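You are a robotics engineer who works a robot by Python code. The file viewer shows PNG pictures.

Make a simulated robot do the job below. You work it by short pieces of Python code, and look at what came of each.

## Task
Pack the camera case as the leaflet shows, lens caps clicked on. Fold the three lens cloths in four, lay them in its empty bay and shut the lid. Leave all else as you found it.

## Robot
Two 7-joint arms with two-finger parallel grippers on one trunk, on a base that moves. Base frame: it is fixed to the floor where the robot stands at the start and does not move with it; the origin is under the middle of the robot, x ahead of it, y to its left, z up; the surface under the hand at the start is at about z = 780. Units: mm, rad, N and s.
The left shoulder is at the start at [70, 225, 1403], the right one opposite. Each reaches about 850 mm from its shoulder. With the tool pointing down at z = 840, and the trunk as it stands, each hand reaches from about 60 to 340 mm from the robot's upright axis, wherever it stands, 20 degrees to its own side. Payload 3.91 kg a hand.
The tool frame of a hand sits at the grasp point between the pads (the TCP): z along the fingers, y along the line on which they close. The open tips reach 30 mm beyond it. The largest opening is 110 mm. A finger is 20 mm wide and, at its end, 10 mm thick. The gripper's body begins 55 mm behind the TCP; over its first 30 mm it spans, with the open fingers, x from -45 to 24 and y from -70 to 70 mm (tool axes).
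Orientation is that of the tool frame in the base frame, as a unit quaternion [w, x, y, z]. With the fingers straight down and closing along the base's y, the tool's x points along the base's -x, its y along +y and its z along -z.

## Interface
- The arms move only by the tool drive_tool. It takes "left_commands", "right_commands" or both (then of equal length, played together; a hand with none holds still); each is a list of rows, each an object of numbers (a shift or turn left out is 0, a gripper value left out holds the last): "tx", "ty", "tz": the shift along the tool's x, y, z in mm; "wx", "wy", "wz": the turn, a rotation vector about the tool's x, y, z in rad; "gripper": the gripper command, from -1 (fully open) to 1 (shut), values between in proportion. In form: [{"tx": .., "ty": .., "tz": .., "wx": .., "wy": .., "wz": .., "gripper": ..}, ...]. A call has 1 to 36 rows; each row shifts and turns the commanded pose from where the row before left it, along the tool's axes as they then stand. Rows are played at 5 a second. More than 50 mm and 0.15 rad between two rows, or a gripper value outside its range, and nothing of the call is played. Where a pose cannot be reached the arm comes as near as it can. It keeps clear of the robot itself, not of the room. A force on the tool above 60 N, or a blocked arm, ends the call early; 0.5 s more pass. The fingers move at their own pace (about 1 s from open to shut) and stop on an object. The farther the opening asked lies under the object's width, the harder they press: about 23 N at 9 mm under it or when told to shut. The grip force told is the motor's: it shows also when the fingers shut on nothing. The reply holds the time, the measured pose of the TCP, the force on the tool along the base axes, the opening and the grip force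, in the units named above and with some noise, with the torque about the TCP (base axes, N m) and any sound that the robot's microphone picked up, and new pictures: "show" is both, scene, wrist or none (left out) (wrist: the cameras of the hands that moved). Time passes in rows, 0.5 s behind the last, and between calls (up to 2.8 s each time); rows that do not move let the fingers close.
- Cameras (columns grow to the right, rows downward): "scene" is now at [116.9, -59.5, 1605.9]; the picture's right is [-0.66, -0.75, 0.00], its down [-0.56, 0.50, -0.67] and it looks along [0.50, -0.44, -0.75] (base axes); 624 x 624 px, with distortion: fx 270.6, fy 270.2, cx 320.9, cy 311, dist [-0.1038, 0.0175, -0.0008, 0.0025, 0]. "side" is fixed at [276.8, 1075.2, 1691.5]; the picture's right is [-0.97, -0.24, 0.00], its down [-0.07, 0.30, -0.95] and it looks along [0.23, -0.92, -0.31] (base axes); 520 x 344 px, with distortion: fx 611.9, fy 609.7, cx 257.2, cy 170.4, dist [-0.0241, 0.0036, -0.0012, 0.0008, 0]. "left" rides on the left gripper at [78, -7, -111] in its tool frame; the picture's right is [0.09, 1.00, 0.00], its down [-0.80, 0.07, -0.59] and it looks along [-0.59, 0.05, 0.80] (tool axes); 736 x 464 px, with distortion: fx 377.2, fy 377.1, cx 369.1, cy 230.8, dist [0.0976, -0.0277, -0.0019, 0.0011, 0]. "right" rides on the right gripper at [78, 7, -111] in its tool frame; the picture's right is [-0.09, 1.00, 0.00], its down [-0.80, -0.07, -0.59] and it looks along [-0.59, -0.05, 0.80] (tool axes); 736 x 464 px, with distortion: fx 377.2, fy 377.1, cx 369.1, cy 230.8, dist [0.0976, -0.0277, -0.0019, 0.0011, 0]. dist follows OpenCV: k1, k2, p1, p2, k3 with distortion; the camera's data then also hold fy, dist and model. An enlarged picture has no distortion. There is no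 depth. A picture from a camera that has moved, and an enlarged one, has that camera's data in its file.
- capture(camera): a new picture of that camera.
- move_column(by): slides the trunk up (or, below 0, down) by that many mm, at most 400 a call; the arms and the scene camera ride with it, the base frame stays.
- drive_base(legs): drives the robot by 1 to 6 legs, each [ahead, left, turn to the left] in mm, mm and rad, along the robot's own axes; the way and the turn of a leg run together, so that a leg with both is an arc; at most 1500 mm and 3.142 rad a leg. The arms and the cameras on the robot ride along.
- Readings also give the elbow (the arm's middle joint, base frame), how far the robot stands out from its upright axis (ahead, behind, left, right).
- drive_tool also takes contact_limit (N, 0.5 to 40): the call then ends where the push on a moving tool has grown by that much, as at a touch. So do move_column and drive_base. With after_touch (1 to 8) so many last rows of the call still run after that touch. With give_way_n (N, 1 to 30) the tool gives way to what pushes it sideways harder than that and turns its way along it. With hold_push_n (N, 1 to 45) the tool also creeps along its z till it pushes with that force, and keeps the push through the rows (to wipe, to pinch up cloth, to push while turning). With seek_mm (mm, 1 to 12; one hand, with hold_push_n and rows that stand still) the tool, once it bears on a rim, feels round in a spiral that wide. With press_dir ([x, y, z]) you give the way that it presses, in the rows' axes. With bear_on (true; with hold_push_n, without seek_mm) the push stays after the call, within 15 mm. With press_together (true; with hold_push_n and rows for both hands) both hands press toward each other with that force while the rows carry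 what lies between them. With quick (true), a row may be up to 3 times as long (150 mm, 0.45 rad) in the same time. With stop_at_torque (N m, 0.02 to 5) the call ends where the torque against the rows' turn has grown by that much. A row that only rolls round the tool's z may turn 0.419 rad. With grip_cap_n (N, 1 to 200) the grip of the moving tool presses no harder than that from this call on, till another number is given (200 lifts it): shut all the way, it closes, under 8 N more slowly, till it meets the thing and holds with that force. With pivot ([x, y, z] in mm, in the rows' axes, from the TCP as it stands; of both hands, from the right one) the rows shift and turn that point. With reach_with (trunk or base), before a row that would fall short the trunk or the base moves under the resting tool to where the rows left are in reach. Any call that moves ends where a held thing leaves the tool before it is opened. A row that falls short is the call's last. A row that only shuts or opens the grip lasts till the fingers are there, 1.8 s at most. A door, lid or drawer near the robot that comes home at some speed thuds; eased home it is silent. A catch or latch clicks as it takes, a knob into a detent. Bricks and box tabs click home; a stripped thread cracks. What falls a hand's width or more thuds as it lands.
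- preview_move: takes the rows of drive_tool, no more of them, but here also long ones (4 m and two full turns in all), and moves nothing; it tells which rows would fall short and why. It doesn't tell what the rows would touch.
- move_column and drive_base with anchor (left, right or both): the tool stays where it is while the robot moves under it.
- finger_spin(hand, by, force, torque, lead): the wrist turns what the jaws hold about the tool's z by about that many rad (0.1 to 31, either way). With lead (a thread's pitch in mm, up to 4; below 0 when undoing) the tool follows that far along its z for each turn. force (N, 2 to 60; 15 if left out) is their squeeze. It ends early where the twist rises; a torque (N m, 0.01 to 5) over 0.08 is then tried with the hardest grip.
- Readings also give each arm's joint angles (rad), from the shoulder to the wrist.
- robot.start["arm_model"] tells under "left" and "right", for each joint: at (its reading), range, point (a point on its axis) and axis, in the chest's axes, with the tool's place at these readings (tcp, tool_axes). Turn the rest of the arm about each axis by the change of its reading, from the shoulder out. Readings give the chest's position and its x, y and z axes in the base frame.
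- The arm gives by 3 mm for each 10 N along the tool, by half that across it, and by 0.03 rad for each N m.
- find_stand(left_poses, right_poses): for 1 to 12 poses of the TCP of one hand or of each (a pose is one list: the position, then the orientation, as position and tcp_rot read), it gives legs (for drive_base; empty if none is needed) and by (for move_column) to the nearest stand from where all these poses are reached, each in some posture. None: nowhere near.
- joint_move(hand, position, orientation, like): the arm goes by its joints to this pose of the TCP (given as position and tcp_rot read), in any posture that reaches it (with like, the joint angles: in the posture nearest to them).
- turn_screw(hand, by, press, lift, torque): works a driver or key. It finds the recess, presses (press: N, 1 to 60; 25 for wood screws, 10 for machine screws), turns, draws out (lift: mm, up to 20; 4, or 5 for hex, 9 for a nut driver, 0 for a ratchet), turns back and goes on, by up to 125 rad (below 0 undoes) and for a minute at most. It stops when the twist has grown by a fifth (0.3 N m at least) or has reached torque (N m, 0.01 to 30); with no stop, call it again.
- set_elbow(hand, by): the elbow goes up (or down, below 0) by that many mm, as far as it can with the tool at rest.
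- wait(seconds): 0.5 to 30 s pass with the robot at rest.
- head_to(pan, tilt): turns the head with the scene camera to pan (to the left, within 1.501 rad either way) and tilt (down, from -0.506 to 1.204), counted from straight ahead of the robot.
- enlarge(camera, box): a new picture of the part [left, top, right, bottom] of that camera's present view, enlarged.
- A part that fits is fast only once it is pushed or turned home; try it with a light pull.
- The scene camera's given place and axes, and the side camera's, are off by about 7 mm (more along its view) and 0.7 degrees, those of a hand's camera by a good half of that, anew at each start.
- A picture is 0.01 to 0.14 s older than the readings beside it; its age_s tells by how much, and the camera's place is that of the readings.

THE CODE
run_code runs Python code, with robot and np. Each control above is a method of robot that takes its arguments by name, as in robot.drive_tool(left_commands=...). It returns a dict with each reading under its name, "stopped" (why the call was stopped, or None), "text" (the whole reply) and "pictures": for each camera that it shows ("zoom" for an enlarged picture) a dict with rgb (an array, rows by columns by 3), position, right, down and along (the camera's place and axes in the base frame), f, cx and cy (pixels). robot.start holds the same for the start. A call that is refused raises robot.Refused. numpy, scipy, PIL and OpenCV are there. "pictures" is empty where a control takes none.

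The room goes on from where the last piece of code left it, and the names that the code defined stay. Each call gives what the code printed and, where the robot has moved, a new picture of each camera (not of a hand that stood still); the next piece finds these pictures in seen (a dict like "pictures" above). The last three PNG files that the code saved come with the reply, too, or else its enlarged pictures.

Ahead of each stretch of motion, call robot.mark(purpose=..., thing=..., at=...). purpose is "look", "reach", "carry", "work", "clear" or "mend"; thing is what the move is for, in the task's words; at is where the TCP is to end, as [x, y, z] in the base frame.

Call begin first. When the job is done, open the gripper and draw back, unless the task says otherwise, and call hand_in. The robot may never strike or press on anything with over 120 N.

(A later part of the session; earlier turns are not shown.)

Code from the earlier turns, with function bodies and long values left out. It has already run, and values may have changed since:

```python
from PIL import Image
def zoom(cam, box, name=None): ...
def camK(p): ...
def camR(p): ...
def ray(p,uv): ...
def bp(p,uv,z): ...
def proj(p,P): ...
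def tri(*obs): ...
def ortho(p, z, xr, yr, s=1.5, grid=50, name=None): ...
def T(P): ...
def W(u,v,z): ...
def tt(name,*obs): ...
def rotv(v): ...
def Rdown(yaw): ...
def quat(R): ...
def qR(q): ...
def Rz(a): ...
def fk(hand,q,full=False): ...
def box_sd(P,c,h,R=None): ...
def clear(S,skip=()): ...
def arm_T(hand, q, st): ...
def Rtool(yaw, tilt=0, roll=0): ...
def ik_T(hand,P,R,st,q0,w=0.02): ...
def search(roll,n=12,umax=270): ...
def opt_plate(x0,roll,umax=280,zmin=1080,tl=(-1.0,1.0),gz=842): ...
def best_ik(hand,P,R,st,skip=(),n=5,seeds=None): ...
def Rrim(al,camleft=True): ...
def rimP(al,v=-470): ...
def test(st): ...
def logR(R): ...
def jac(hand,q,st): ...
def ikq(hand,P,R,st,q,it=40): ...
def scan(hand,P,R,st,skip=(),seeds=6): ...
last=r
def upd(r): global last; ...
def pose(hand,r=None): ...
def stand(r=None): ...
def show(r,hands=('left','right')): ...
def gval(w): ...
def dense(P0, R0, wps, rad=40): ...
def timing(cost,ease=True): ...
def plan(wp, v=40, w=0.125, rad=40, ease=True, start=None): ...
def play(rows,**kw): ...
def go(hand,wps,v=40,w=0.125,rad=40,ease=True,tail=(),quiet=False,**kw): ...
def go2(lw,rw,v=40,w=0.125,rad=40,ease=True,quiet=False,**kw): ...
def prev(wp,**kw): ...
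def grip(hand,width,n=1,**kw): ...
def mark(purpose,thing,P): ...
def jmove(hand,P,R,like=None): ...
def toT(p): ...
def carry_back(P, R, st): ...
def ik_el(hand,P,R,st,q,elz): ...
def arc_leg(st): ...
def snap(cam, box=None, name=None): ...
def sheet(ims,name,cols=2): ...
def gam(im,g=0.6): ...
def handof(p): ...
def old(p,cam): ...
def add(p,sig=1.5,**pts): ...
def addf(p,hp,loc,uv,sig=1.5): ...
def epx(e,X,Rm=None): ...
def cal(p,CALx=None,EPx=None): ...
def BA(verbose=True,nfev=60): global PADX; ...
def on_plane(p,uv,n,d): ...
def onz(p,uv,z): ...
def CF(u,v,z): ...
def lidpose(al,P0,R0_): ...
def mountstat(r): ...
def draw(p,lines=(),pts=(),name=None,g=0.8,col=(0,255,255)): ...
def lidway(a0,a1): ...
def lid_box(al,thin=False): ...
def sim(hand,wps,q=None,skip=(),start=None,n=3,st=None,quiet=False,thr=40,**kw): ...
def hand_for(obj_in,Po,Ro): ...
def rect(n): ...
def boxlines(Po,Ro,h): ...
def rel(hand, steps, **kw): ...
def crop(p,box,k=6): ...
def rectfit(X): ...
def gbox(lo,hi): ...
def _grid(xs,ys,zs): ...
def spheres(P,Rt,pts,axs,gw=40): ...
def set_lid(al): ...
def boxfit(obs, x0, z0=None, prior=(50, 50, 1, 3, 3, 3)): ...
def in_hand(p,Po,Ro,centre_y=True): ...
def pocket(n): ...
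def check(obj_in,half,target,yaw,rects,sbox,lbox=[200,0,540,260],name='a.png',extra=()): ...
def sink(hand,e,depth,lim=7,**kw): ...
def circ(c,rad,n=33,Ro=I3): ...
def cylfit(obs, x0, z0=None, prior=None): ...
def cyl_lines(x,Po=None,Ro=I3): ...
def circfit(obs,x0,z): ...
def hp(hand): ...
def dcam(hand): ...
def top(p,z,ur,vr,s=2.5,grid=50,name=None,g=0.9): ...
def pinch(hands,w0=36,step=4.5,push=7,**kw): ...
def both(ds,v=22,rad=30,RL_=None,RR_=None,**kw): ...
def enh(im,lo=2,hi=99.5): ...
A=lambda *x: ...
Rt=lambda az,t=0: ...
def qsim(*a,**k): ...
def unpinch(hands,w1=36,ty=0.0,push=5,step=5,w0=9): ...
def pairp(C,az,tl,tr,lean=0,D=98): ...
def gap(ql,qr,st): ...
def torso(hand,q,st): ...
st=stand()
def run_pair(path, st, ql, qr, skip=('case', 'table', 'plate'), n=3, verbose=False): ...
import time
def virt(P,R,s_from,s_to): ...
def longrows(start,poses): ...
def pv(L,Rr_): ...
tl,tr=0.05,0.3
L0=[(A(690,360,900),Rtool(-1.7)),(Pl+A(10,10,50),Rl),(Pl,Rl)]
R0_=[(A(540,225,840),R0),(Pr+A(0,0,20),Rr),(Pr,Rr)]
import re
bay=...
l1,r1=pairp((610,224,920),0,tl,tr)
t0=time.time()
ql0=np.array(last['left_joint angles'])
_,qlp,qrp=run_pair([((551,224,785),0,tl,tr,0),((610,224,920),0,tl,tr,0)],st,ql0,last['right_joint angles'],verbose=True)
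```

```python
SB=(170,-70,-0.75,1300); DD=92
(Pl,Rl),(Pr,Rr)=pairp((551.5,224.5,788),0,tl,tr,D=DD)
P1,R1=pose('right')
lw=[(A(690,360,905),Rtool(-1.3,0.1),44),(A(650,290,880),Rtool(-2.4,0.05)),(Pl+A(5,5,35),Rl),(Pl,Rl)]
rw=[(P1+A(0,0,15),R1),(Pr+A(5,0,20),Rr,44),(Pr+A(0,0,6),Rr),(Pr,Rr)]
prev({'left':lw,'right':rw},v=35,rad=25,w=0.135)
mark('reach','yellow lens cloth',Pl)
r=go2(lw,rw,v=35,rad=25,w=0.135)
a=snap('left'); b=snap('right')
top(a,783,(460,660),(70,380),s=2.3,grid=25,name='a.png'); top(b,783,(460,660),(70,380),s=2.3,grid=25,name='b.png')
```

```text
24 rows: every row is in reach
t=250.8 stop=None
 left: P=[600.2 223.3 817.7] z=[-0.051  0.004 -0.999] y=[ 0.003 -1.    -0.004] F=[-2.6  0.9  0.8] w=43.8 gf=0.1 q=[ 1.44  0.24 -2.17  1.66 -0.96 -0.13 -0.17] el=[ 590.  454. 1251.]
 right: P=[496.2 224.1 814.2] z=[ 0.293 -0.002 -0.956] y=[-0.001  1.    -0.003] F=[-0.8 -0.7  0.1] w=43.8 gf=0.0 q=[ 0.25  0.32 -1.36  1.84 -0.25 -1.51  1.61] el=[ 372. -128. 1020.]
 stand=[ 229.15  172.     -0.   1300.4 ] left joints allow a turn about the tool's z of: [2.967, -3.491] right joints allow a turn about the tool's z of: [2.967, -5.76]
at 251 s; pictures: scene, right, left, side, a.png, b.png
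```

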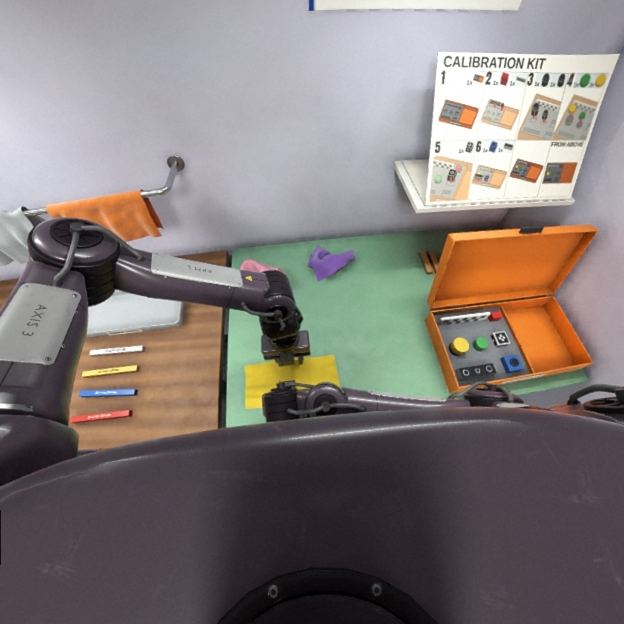

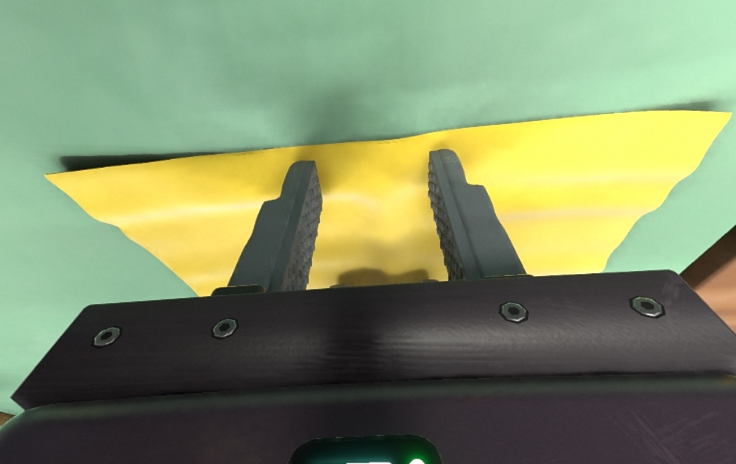

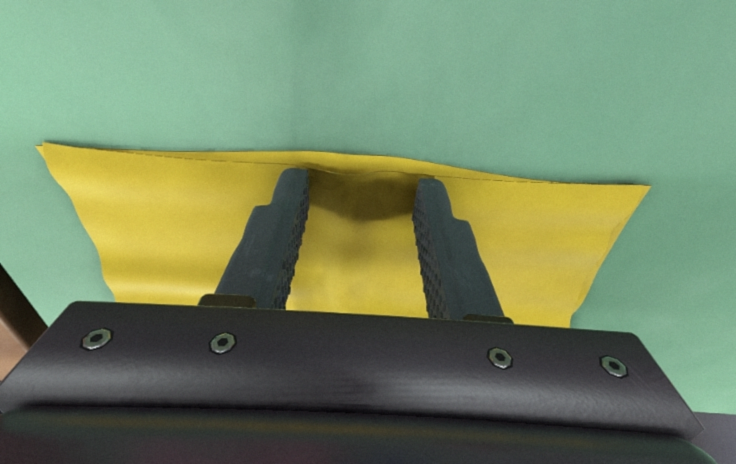

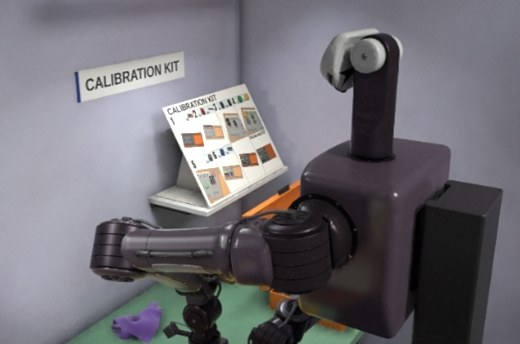

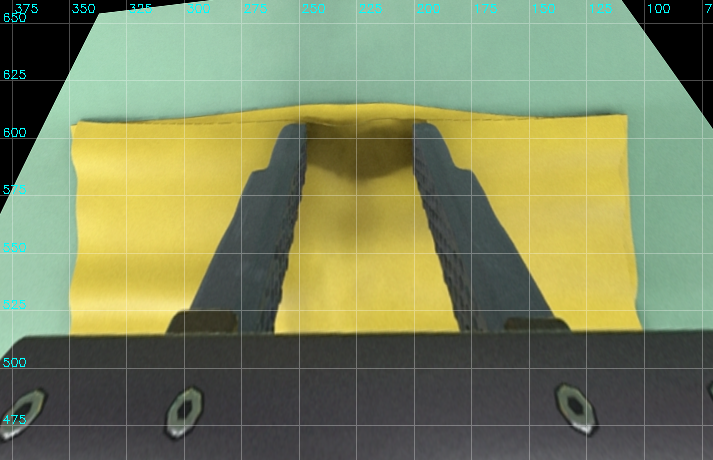

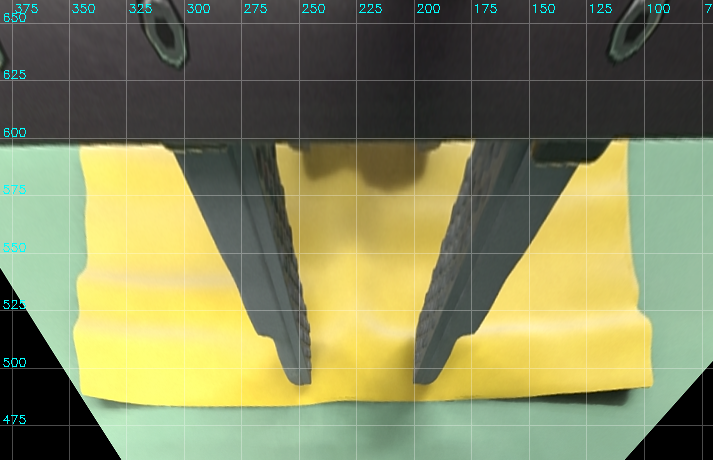

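```python
def pinch2(first,w0=44,step=4.5,push=7,n0=4,**kw):
    ws=list(np.arange(w0-step,11,-step)); cm={}
    for h,d in first.items():
        P,R=pose(h); d=R.T@np.array(d,float)
        cm[h+'_commands']=[dict(tx=float(d[0]),ty=float(d[1]),tz=float(d[2]))]+[{}]*(n0-1)+[dict(gripper=gval(w)) for w in ws]+[dict(gripper=1.0),{},{}]
    r=upd(robot.drive_tool(**cm,hold_push_n=push,**kw)); show(r,tuple(first)); return r
mark('work','yellow lens cloth',(598,226,811.5))
r=pinch2({'left':(-2,3.5,-2),'right':(0,0,0)})
a=snap('left'); b=snap('right')
za=snap('left',[270,90,470,220]); zb=snap('right',[270,80,470,210]); c=snap('scene',[235,340,350,420])
sheet([za['rgb'],zb['rgb'],gam(c['rgb'],0.8),top(a,783,(460,660),(70,380),s=2.3,grid=25)],'a.png')
```

```text
t=260.8 stop=None
 left: P=[597.9 226.5 812.1] z=[-0.047  0.001 -0.999] y=[ 0.007 -1.    -0.001] F=[-3.3  0.4  7.8] w=4.2 gf=3.1 q=[ 1.43  0.25 -2.18  1.65 -0.94 -0.14 -0.18] el=[ 588.  456. 1247.]
 right: P=[497.2 224.4 812.9] z=[ 0.298  0.    -0.955] y=[0.003 1.    0.001] F=[ 0.1 -0.6  5.2] w=3.8 gf=4.7 q=[ 0.25  0.32 -1.36  1.83 -0.24 -1.5   1.61] el=[ 374. -128. 1020.]
 stand=[ 229.15  172.     -0.   1300.3 ] left joints allow a turn about the tool's z of: [2.967, -3.491] right joints allow a turn about the tool's z of: [2.967, -5.76]
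at 261 s; pictures: scene, right, left, side, a.png
```

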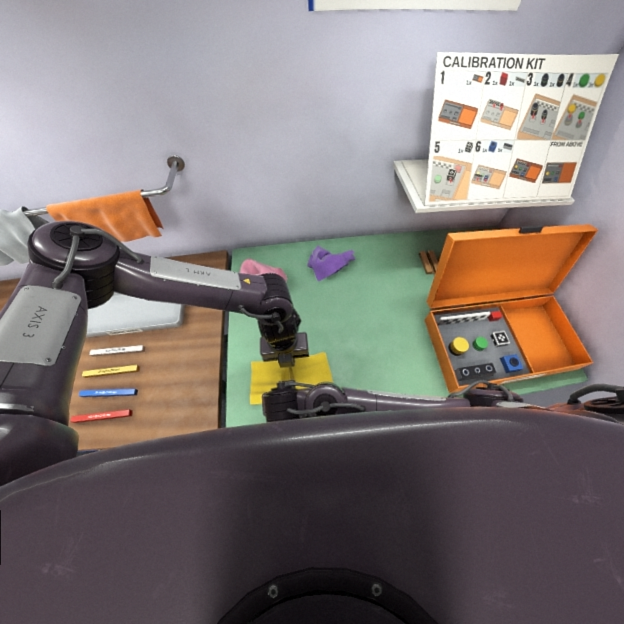

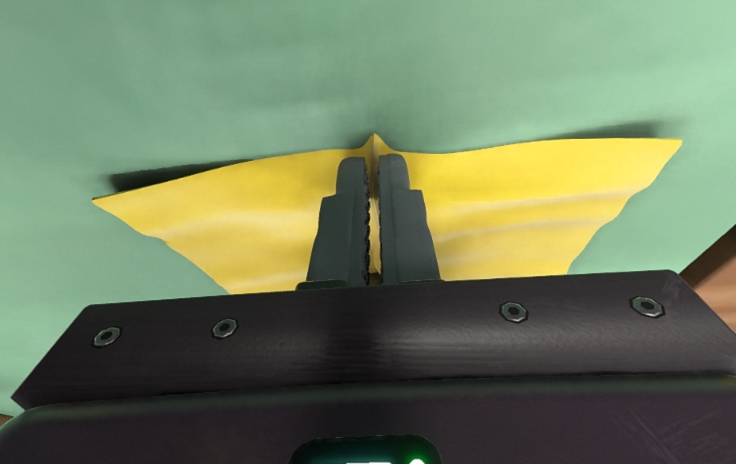

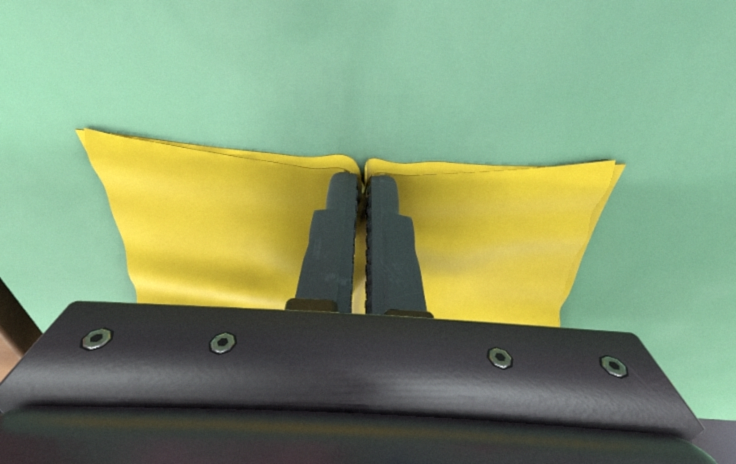

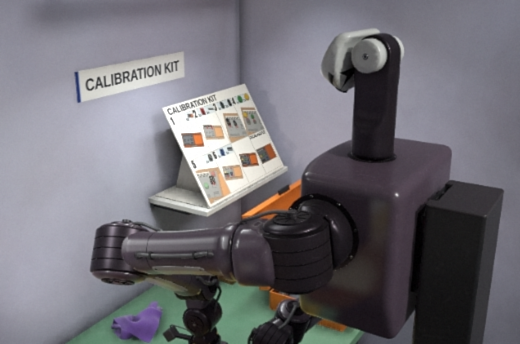

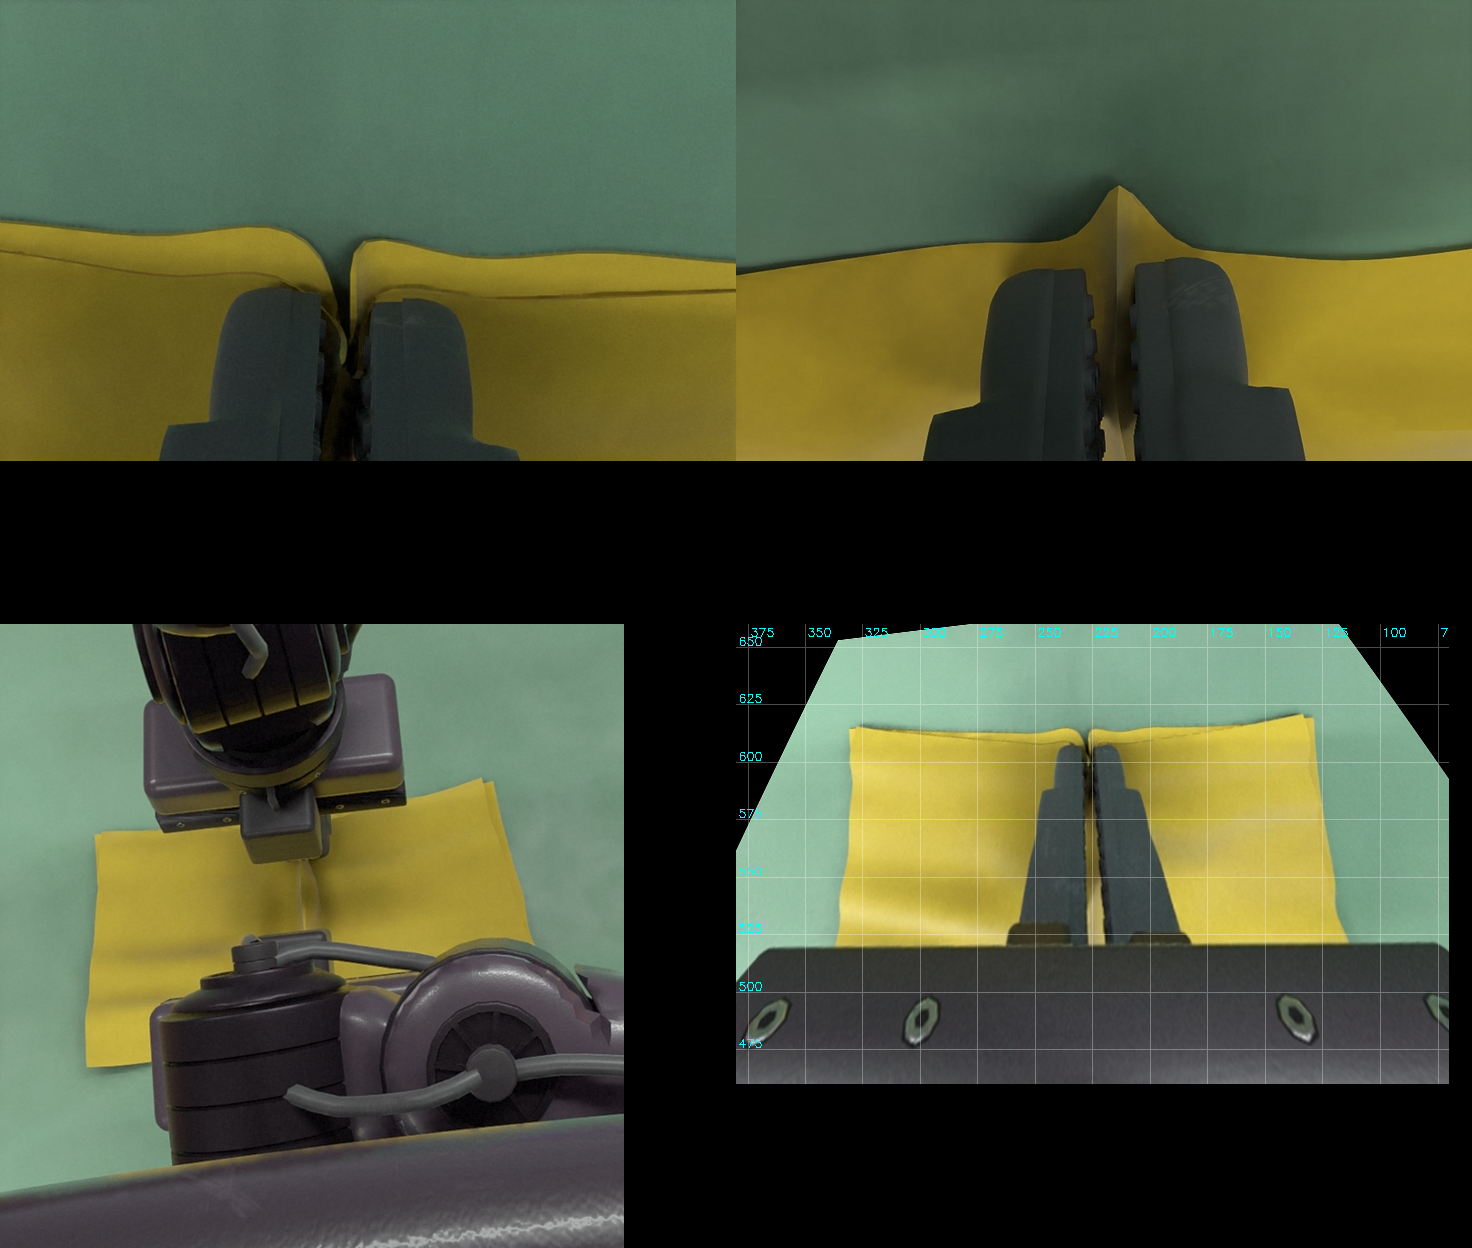

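```python
def tip(P,R): return P+30*R[:,2]
def setref():
    global REF
    (Pl,Rl),(Pr,Rr)=pose('left'),pose('right'); C=(tip(Pl,Rl)+tip(Pr,Rr))/2; e=tip(Pl,Rl)-tip(Pr,Rr); az=np.arctan2(e[1],e[0]); M=Rz(-az)
    REF=dict(l=(M@(Pl-C),M@Rl),r=(M@(Pr-C),M@Rr),C=C,az=az); print('ref',C.round(1),round(az,3),round(float(np.linalg.norm(e)),1))
def pw(path,ref=None):
    # path: (C,az,lean[,width]) -> waypoints of both hands
    ref=ref or REF; L=[];Rr_=[]
    for p in path:
        M=Rz(p[1])@rotv([-p[2],0,0]); C=np.array(p[0],float); w=(p[3],) if len(p)>3 else ()
        L.append((C+M@ref['l'][0],M@ref['l'][1])+w); Rr_.append((C+M@ref['r'][0],M@ref['r'][1])+w)
    return L,Rr_
setref(); C0=REF['C']; az0=REF['az']
lw,rw=pw([(C0+A(0,0,60),az0,0),(C0+A(25,0,110),az0,0),(C0+A(75,-15,150),az0+0.1,0)])
prev({'left':lw,'right':rw},v=20,rad=30)
mark('work','yellow lens cloth',lw[-1][0])
r=go2(lw,rw,v=20,rad=30)
za=snap('left',[270,40,470,220]); zb=snap('right',[270,40,470,220]); c=snap('scene',[235,300,350,420])
sheet([za['rgb'],zb['rgb'],gam(c['rgb'],0.8)],'a.png')
```

```text
ref [551.3 225.4 783.2] 0.024 90.5
11 rows: every row is in reach
t=263.6 stop=None
 left: P=[673.  216.6 958.6] z=[-0.053  0.001 -0.999] y=[ 0.099 -0.995 -0.006] F=[-2.1 -1.4 -0.2] w=2.8 gf=22.5 q=[ 1.71  0.29 -2.    1.66 -1.18  0.14 -0.1 ] el=[ 589.  465. 1332.]
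 right: P=[573.2 203.3 960.1] z=[ 0.296  0.032 -0.955] y=[-0.101  0.995  0.001] F=[ 0.2  0.2 -0.5] w=1.8 gf=22.7 q=[ 0.06  0.13 -0.85  2.1  -0.31 -1.83  1.06] el=[ 328.  -74. 1002.]
 stand=[ 229.15  172.     -0.   1300.  ] left joints allow a turn about the tool's z of: [3.142, -3.142] right joints allow a turn about the tool's z of: [2.618, -0.524]
at 264 s; pictures: scene, right, left, side, a.png
```

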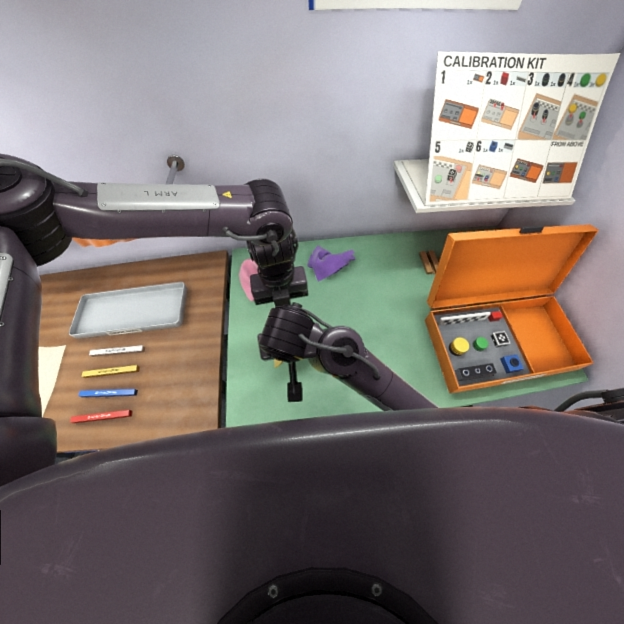

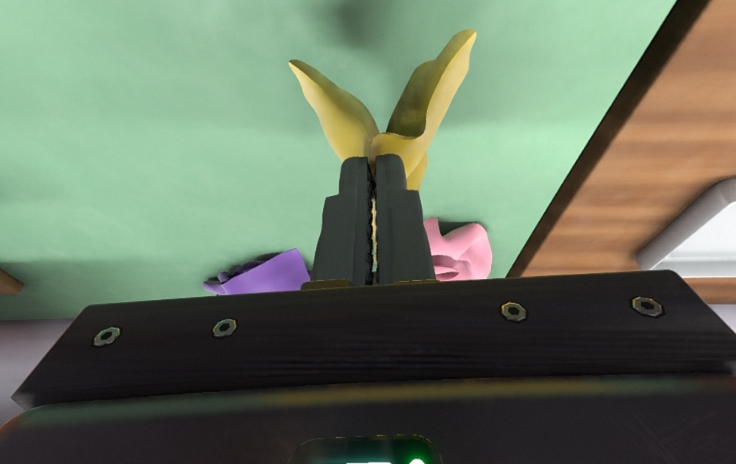

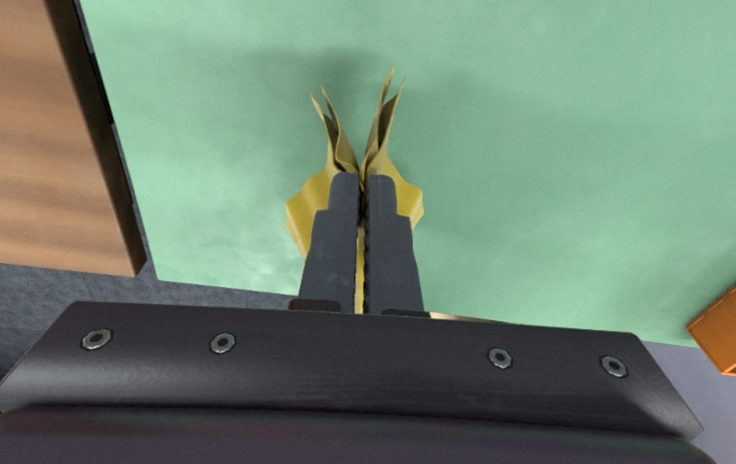

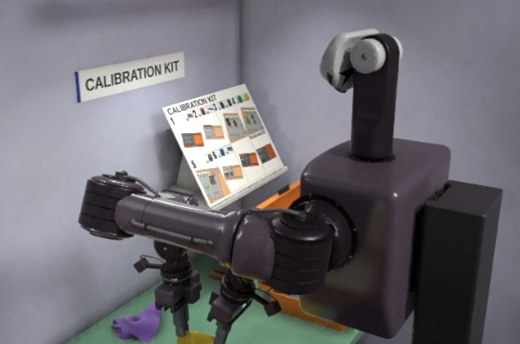

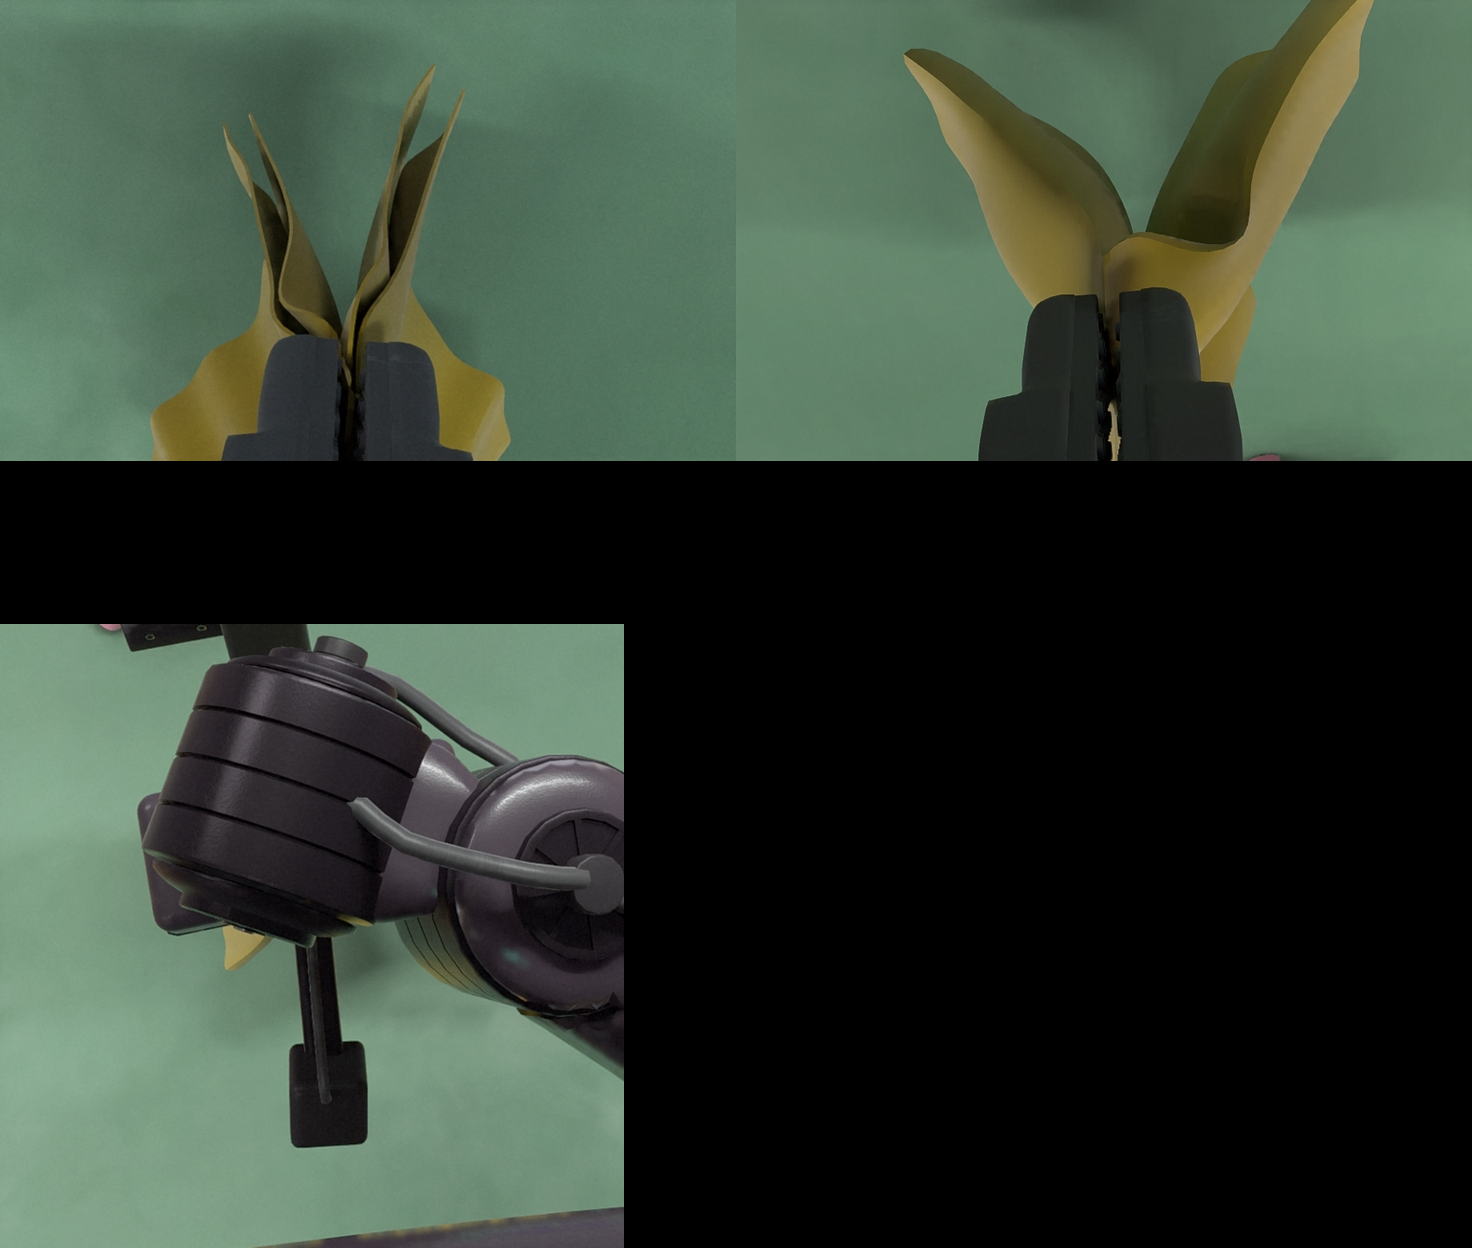

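```python
a=snap('left'); b=snap('right')
def onsphere(p,uv,c,r):
    o,d=ray(cal(p),uv); d=d/np.linalg.norm(d); m=(c-o)@d; h=r*r-((c-o)@(c-o)-m*m); return (o+d*(m+np.sqrt(max(h,0)))).round()
Tl=tip(*pose('left')); Tr=tip(*pose('right')); print(Tl.round(),Tr.round())
for uv in [(290,62),(475,30)]: print('near',[onsphere(b,uv,Tr,r) for r in (100,110)])
for uv in [(310,92),(321,86),(394,66),(405,76)]: print('far',[onsphere(a,uv,Tl,r) for r in (100,110)])
print(tri((cal(b),(290,62)),(cal(c),(228,345))), tri((cal(b),(475,30)),(cal(c),(228,345))))
```

```text
[671. 217. 929.] [582. 204. 931.]
near [array([585., 161., 841.]), array([591., 159., 832.])]
near [array([566., 255., 847.]), array([571., 258., 836.])]
far [array([675., 251., 835.]), array([671., 252., 825.])]
far [array([679., 245., 833.]), array([675., 246., 823.])]
far [array([697., 206., 833.]), array([694., 205., 822.])]
far [array([693., 198., 833.]), array([690., 197., 822.])]
(array([ 477.3,  212.9, 1060.1]), [22.4, 22.4]) (array([573.4, 259.9, 831.5]), [0.2, 0.2])
at 264 s; pictures: none, as the robot has not moved
```

```python
st=stand()
def vC(C,az,s_from,s_to): return virt(np.array(C,float),np.eye(3),s_from,s_to)[0], az+s_to[2]-s_from[2]
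def drive_check(s1,ql,qr,n=12):
    s0=stand(); leg=arc_leg(s1); w={}
    for f in np.linspace(0,1,n+1):
        th=leg[2]*f; k=1 if abs(th)<1e-4 else np.sin(th/2)/(th/2)
        d=Rz(s0[2]+th/2)@A(leg[0]*f*k,leg[1]*f*k,0); s=(s0[0]+d[0],s0[1]+d[1],s0[2]+th,s0[3])
        for h,q in (('left',ql),('right',qr)):
            for kk,v in clear(spheres(*arm_T(h,q,s))).items():
                if v<w.get(h[0]+kk,(80,))[0]: w[h[0]+kk]=(round(v),round(f,2))
    return w
for Cb in [(530,-440,975),(520,-470,975)]:
    Cc,azc=vC(Cb,0,SB,st); print(Cc.round(),azc)
    lw,rw=pw([(Cc,azc,0.25)]); prev({'left':lw,'right':rw},v=30)
    ql=qsim('left',lw); qr=qsim('right',rw); print(drive_check(SB,ql,qr))
```

```text
[745. 146. 975.] 0.749
7 rows: right hand would fall short: row 4, 5, 6, 7 (row 4: the arm would meet the robot's body; short by 9.0 mm and 0.035 rad; another posture of the arm reaches the last pose; with reach_with the robot looks for a place from which the rows are in reach)
short: 0  7 rows {} jm 0.29 q [ 1.66  0.33 -1.85  1.45 -1.09  0.09  0.31] el [ 589.  475. 1322.]
short: 0  7 rows {} jm 0.18 q [ 0.12 -0.06 -0.34  2.01 -0.56 -1.8   0.11] el [ 354.  -29. 1006.]
{'lshelf': (54, np.float64(0.5)), 'llid': (26, np.float64(0.5)), 'llidL': (13, np.float64(0.58)), 'llidT': (13, np.float64(0.58)), 'rlidL': (74, np.float64(0.42)), 'rlidT': (74, np.float64(0.42)), 'lleaflet': (77, np.float64(0.58))}
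[758. 117. 975.] 0.749
8 rows: right hand would fall short: row 5, 6, 7, 8 (row 5: the arm would meet the robot's body; short by 28.0 mm and 0.105 rad; another posture of the arm reaches the last pose; with reach_with the robot looks for a place from which the rows are in reach)
short: 0  7 rows {} jm 0.29 q [ 1.65  0.22 -1.84  1.32 -1.09  0.11  0.3 ] el [ 595.  443. 1319.]
short: 0  7 rows {} jm 0.18 q [ 0.12 -0.08 -0.24  2.01 -0.57 -1.78  0.01] el [ 353.  -25. 1006.]
{'lshelf': (43, np.float64(0.5)), 'llid': (20, np.float64(0.5)), 'llidL': (16, np.float64(0.5)), 'llidT': (13, np.float64(0.58)), 'rlidL': (60, np.float64(0.33)), 'rlidT': (60, np.float64(0.33)), 'lleaflet': (65, np.float64(0.5))}
at 264 s; pictures: scene, side
```

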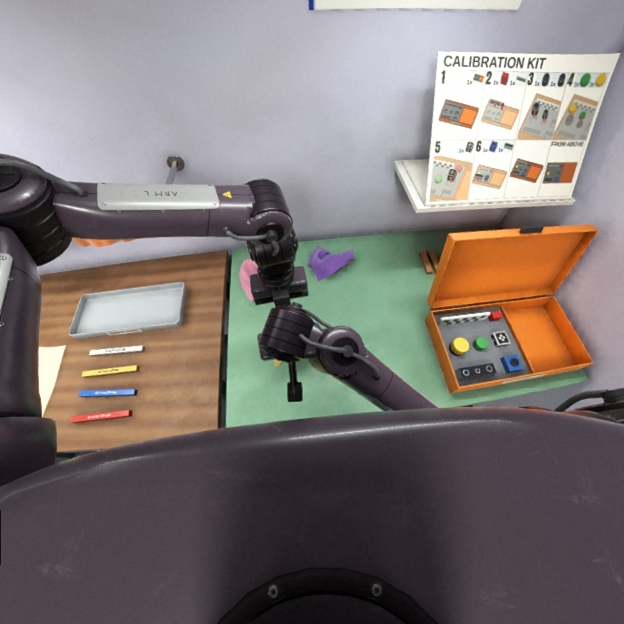

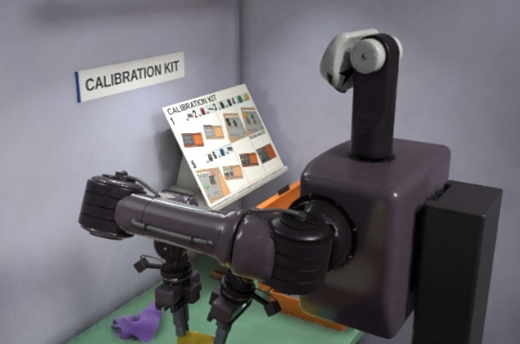

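```python
def pvv(path,s,ref=None,**kw):
    L,R_=pw(path,ref); st=stand()
    L=[virt(*x[:2],s,st) for x in L]; R_=[virt(*x[:2],s,st) for x in R_]
    rows,_=plan({'left':L,'right':R_},**kw); n=len(rows['left'])
    t=robot.preview_move(**{h+'_commands':x[:36] for h,x in rows.items()})['text']
    return n,re.sub(r'; another.*?reach\)|; with reach_with.*?reach\)|hand would fall short|\(1 is at the shoulder\)','',t)[:230].replace('\n',' ')
bp=[((540,-470,972),-0.15,0.3),((558,-545,950),0,0.55),((558,-562,900),0,0.55),((558,-505,830),0,0.35),((558,-455,795),0,0.2),((558,-440,792),0,0.1)]
ql=np.array(last['left_joint angles']); qr=np.array(last['right_joint angles'])
for s in [(170,-70,-0.75,1345),(170,-100,-0.75,1345),(150,-100,-0.7,1345),(170,-100,-0.85,1345),(200,-100,-0.85,1345),(140,-100,-0.8,1345)]:
    print(s,pvv(bp,s),drive_check(s,ql,qr))
```

```text
(170, -70, -0.75, 1345) (14, 'every row is in reach') {'llid': (41, np.float64(0.58)), 'llidL': (22, np.float64(0.58)), 'llidT': (22, np.float64(0.58))}
(170, -100, -0.75, 1345) (14, 'every row is in reach') {'llid': (34, np.float64(0.58)), 'llidL': (13, np.float64(0.58)), 'llidT': (13, np.float64(0.58))}
(150, -100, -0.7, 1345) (14, 'every row is in reach') {'llid': (44, np.float64(0.58)), 'llidL': (23, np.float64(0.58)), 'llidT': (23, np.float64(0.58))}
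(170, -100, -0.85, 1345) (15, 'every row is in reach') {'llid': (36, np.float64(0.5)), 'llidL': (22, np.float64(0.58)), 'llidT': (18, np.float64(0.58))}
(200, -100, -0.85, 1345) (15, 'every row is in reach') {'lshelf': (73, np.float64(0.42)), 'llid': (27, np.float64(0.58)), 'llidL': (10, np.float64(0.58)), 'llidT': (7, np.float64(0.58))}
(140, -100, -0.8, 1345) (14, 'every row is in reach') {'llid': (50, np.float64(0.5)), 'llidL': (29, np.float64(0.58)), 'llidT': (29, np.float64(0.58))}
at 264 s; pictures: scene, side
```

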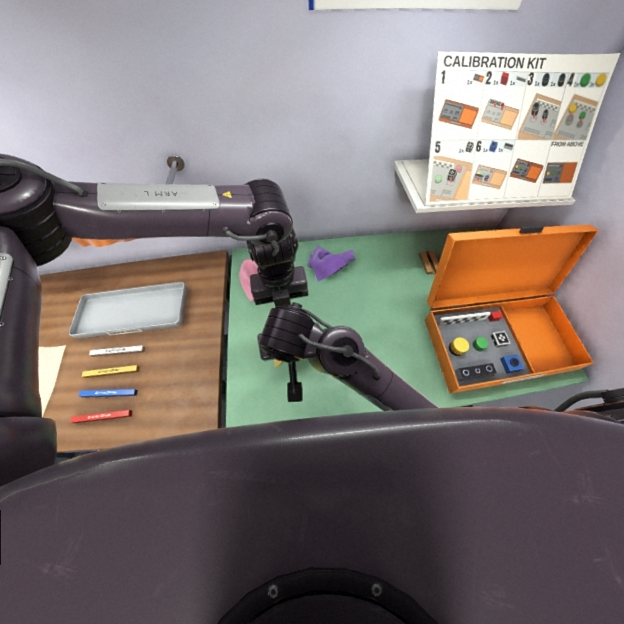

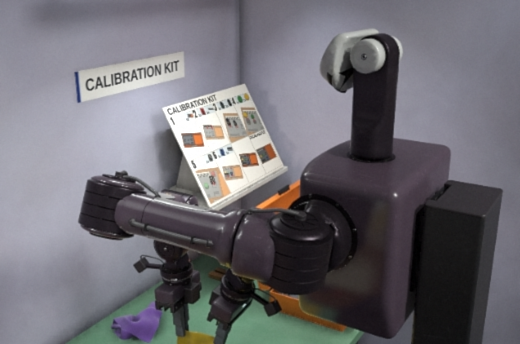

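```python
SB=(140,-85,-0.78,1345)
t=pvv(bp,SB); w=drive_check(SB,ql,qr); print(t,w)
assert 'every' in t[1] and min(v[0] for v in w.values())>28
Cc,_=vC((tip(*pose('left'))+tip(*pose('right')))/2,0,stand(),SB)
mark('carry','yellow lens cloth',Cc+A(0,0,30))
r=upd(robot.move_column(by=45)); 
r=upd(robot.drive_base(legs=[arc_leg(SB)])); show(r)
```

```text
(14, 'every row is in reach') {'llid': (52, np.float64(0.58)), 'llidL': (29, np.float64(0.58)), 'llidT': (29, np.float64(0.58))}
t=268.8 stop=None
 left: P=[ 489.9 -361.4 1003.6] z=[-0.04   0.036 -0.999] y=[-0.618 -0.786 -0.003] F=[-0.9  2.5 -0.1] w=2.8 gf=22.9 q=[ 1.7   0.29 -1.99  1.66 -1.19  0.14 -0.1 ] el=[ 604. -122. 1376.]
 right: P=[ 409.4 -301.4 1004.8] z=[ 0.232 -0.181 -0.956] y=[0.62  0.785 0.002] F=[-0.3  0.1 -1.7] w=1.8 gf=22.9 q=[ 0.05  0.12 -0.84  2.1  -0.33 -1.83  1.06] el=[  41. -328. 1047.]
 stand=[ 139.69  -83.04   -0.77 1345.1 ]
at 269 s; pictures: scene, right, left, side
```

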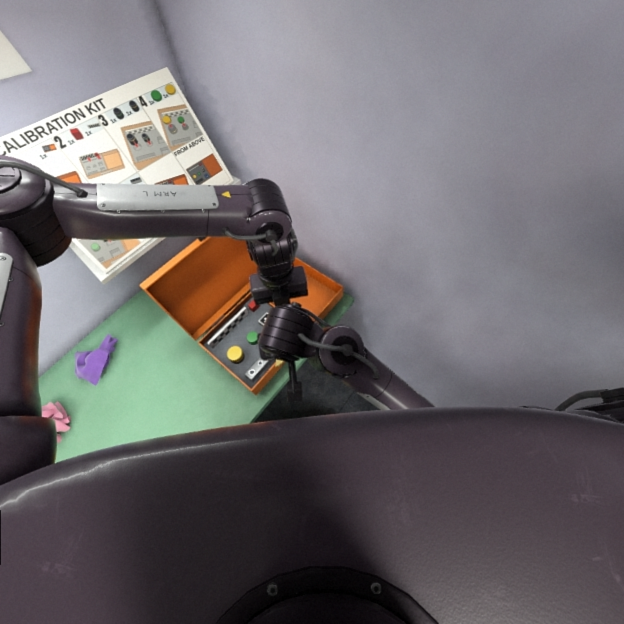

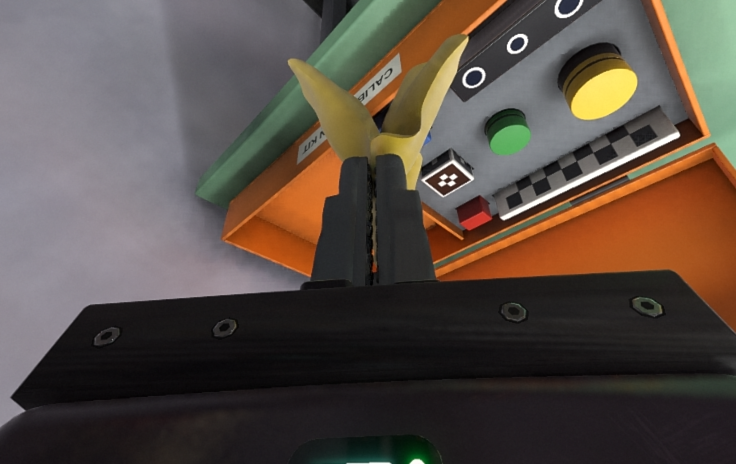

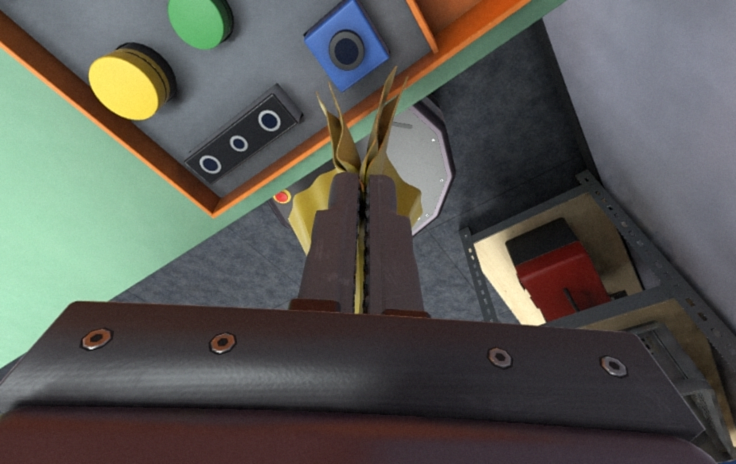

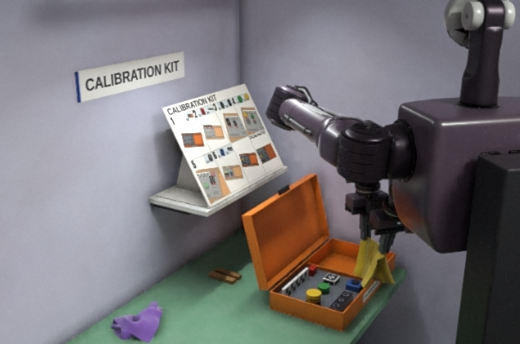

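```python
a=snap('left'); b=snap('right')
m1=top(a,833,(440,730),(-630,-150),s=1.6,grid=25); m2=top(b,833,(440,730),(-630,-150),s=1.6,grid=25)
sheet([m1,m2],'a.png',cols=1)
z1=snap('right',[200,190,300,290]); z2=snap('left',[180,170,260,240]); z3=snap('right',[660,100,736,170]); z4=snap('side',[300,220,420,310])
sheet([z1['rgb'],z2['rgb'],z3['rgb'],z4['rgb']],'b.png')
```

```text
at 269 s; pictures: a.png, b.png
```

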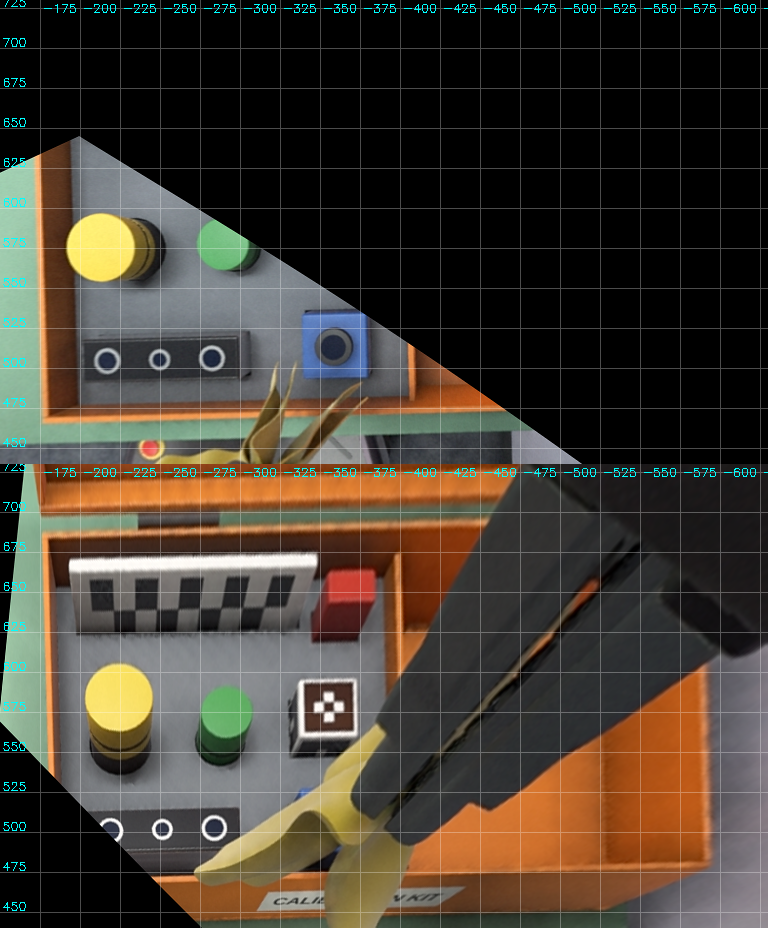

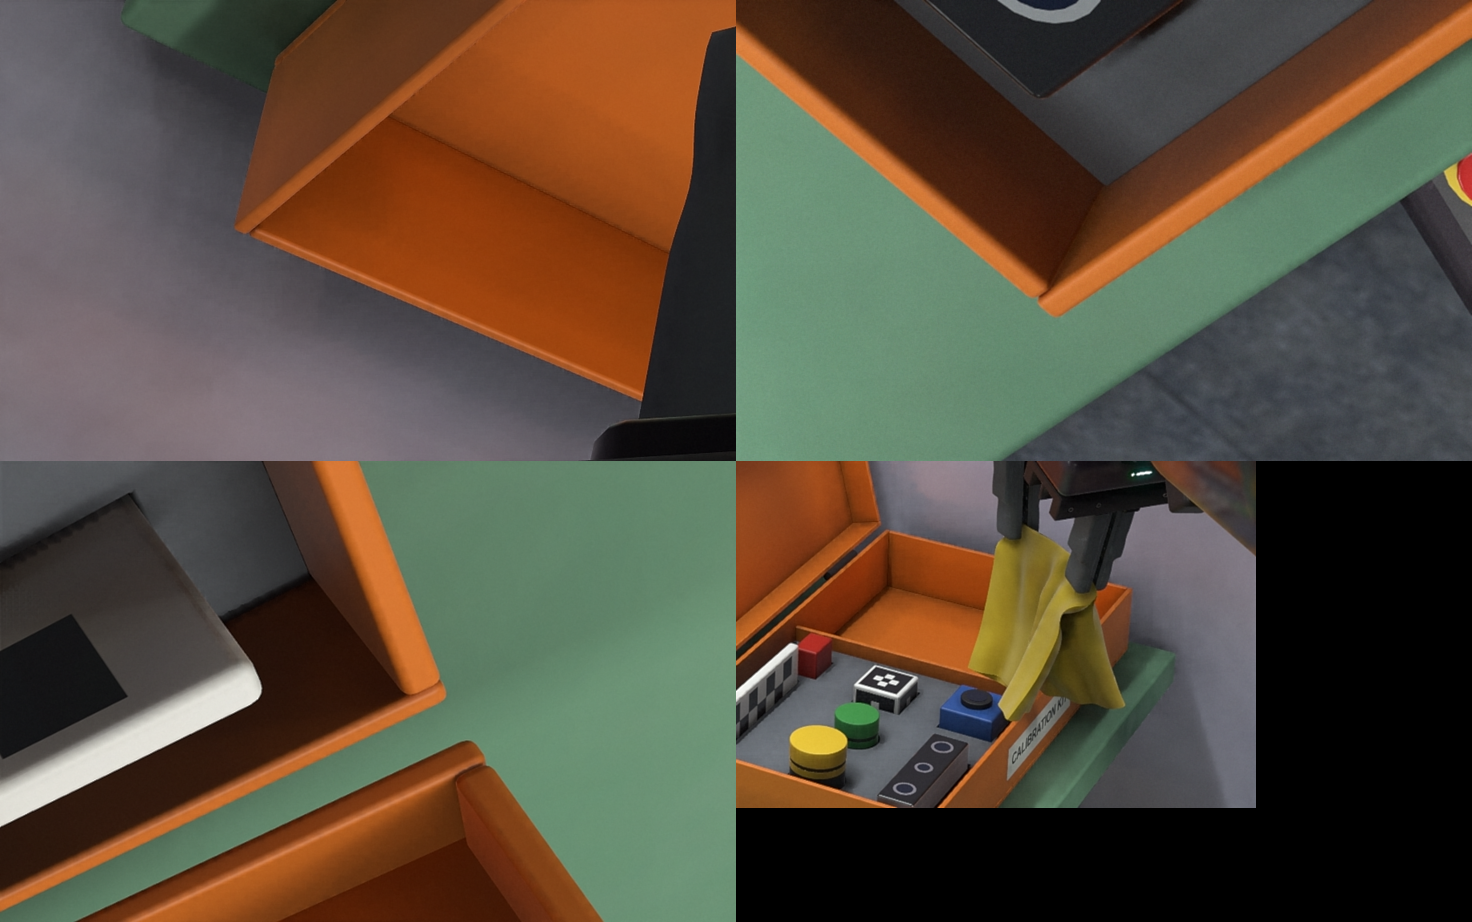

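```python
AZ=0.022
path=[((530,-450,975),-0.2,0.3),((562,-520,965),AZ,0.55),((562,-530,925),AZ,0.58)]
lw,rw=pw(path); prev({'left':lw,'right':rw},v=25,w=0.1)
qsim('left',lw,thr=60); qsim('right',rw,thr=60)
lw2,rw2=pw(path+[((562,-578,900),AZ,0.62),((562,-505,840),AZ,0.4),((562,-450,797),AZ,0.2)]); prev({'left':lw2,'right':rw2},v=25,w=0.1)
qsim('left',lw2,thr=60,skip=('case','table')); qsim('right',rw2,thr=60,skip=('case','table'))
```

```text
13 rows: every row is in reach
short: 0  10 rows {'lid': (53, 9), 'lidT': (31, 9)} jm 0.3 q [ 1.38  0.34 -1.88  1.15 -0.58  0.    0.02] el [ 607. -106. 1284.]
short: 0  10 rows {} jm 0.18 q [ 0.64  0.35 -1.03  1.54 -0.51 -1.35  0.63] el [ 103. -482. 1122.]
20 rows: every row is in reach
short: 0  14 rows {'lid': (22, 13), 'rwall': (50, 9), 'plate': (40, 13), 'lidT': (31, 8)} jm 0.3 q [ 1.23  0.1  -2.04  0.73 -0.79  0.17 -0.03] el [ 556. -156. 1238.]
short: 0  14 rows {'rwall': (43, 9)} jm 0.18 q [ 0.5   0.21 -0.94  1.25 -0.57 -1.03  0.67] el [ 111. -433. 1091.]
at 269 s; pictures: scene, side
```

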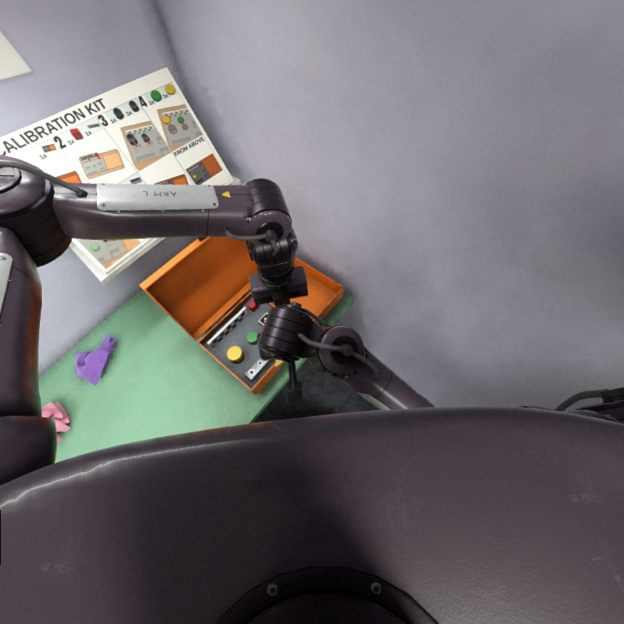

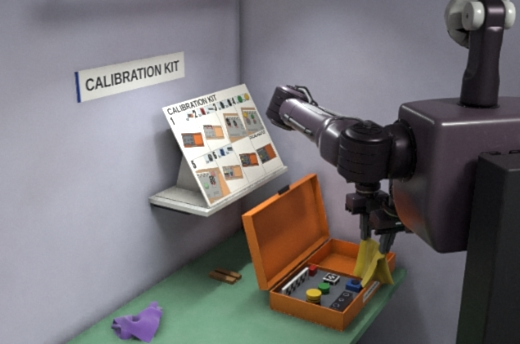

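```python
lw,rw=pw([((530,-450,975),-0.2,0.3),((562,-515,965),AZ,0.55),((562,-522,945),AZ,0.58)])
mark('carry','yellow lens cloth',lw[-1][0])
r=go2(lw,rw,v=25,w=0.1)
a=snap('left'); b=snap('right'); z4=snap('side',[300,200,420,300])
print(clear(spheres(*arm_T('right',np.array(last['right_joint angles']),stand())))['rwall'])
Image.fromarray(z4['rgb']).save('a.png')
```

```text
t=272.3 stop=None
 left: P=[ 608.6 -504.7  969.3] z=[-0.035 -0.548 -0.836] y=[-0.005 -0.836  0.548] F=[-1.6  4.1 -0.5] w=2.8 gf=22.7 q=[ 1.42  0.41 -1.86  1.27 -0.62 -0.04  0.03] el=[ 618.  -90. 1297.]
 right: P=[ 507.9 -506.3  970.6] z=[ 0.312 -0.517 -0.797] y=[ 0.004  0.84  -0.543] F=[-0.5 -0.9  1.2] w=1.8 gf=22.7 q=[ 0.6   0.34 -0.96  1.62 -0.52 -1.43  0.58] el=[  99. -472. 1114.]
 stand=[ 139.69  -83.04   -0.77 1345.8 ] left joints allow a turn about the tool's z of: [3.491, -4.538] right joints allow a turn about the tool's z of: [4.189, -5.411]
80.75884083142381
at 273 s; pictures: scene, right, left, side, a.png
```

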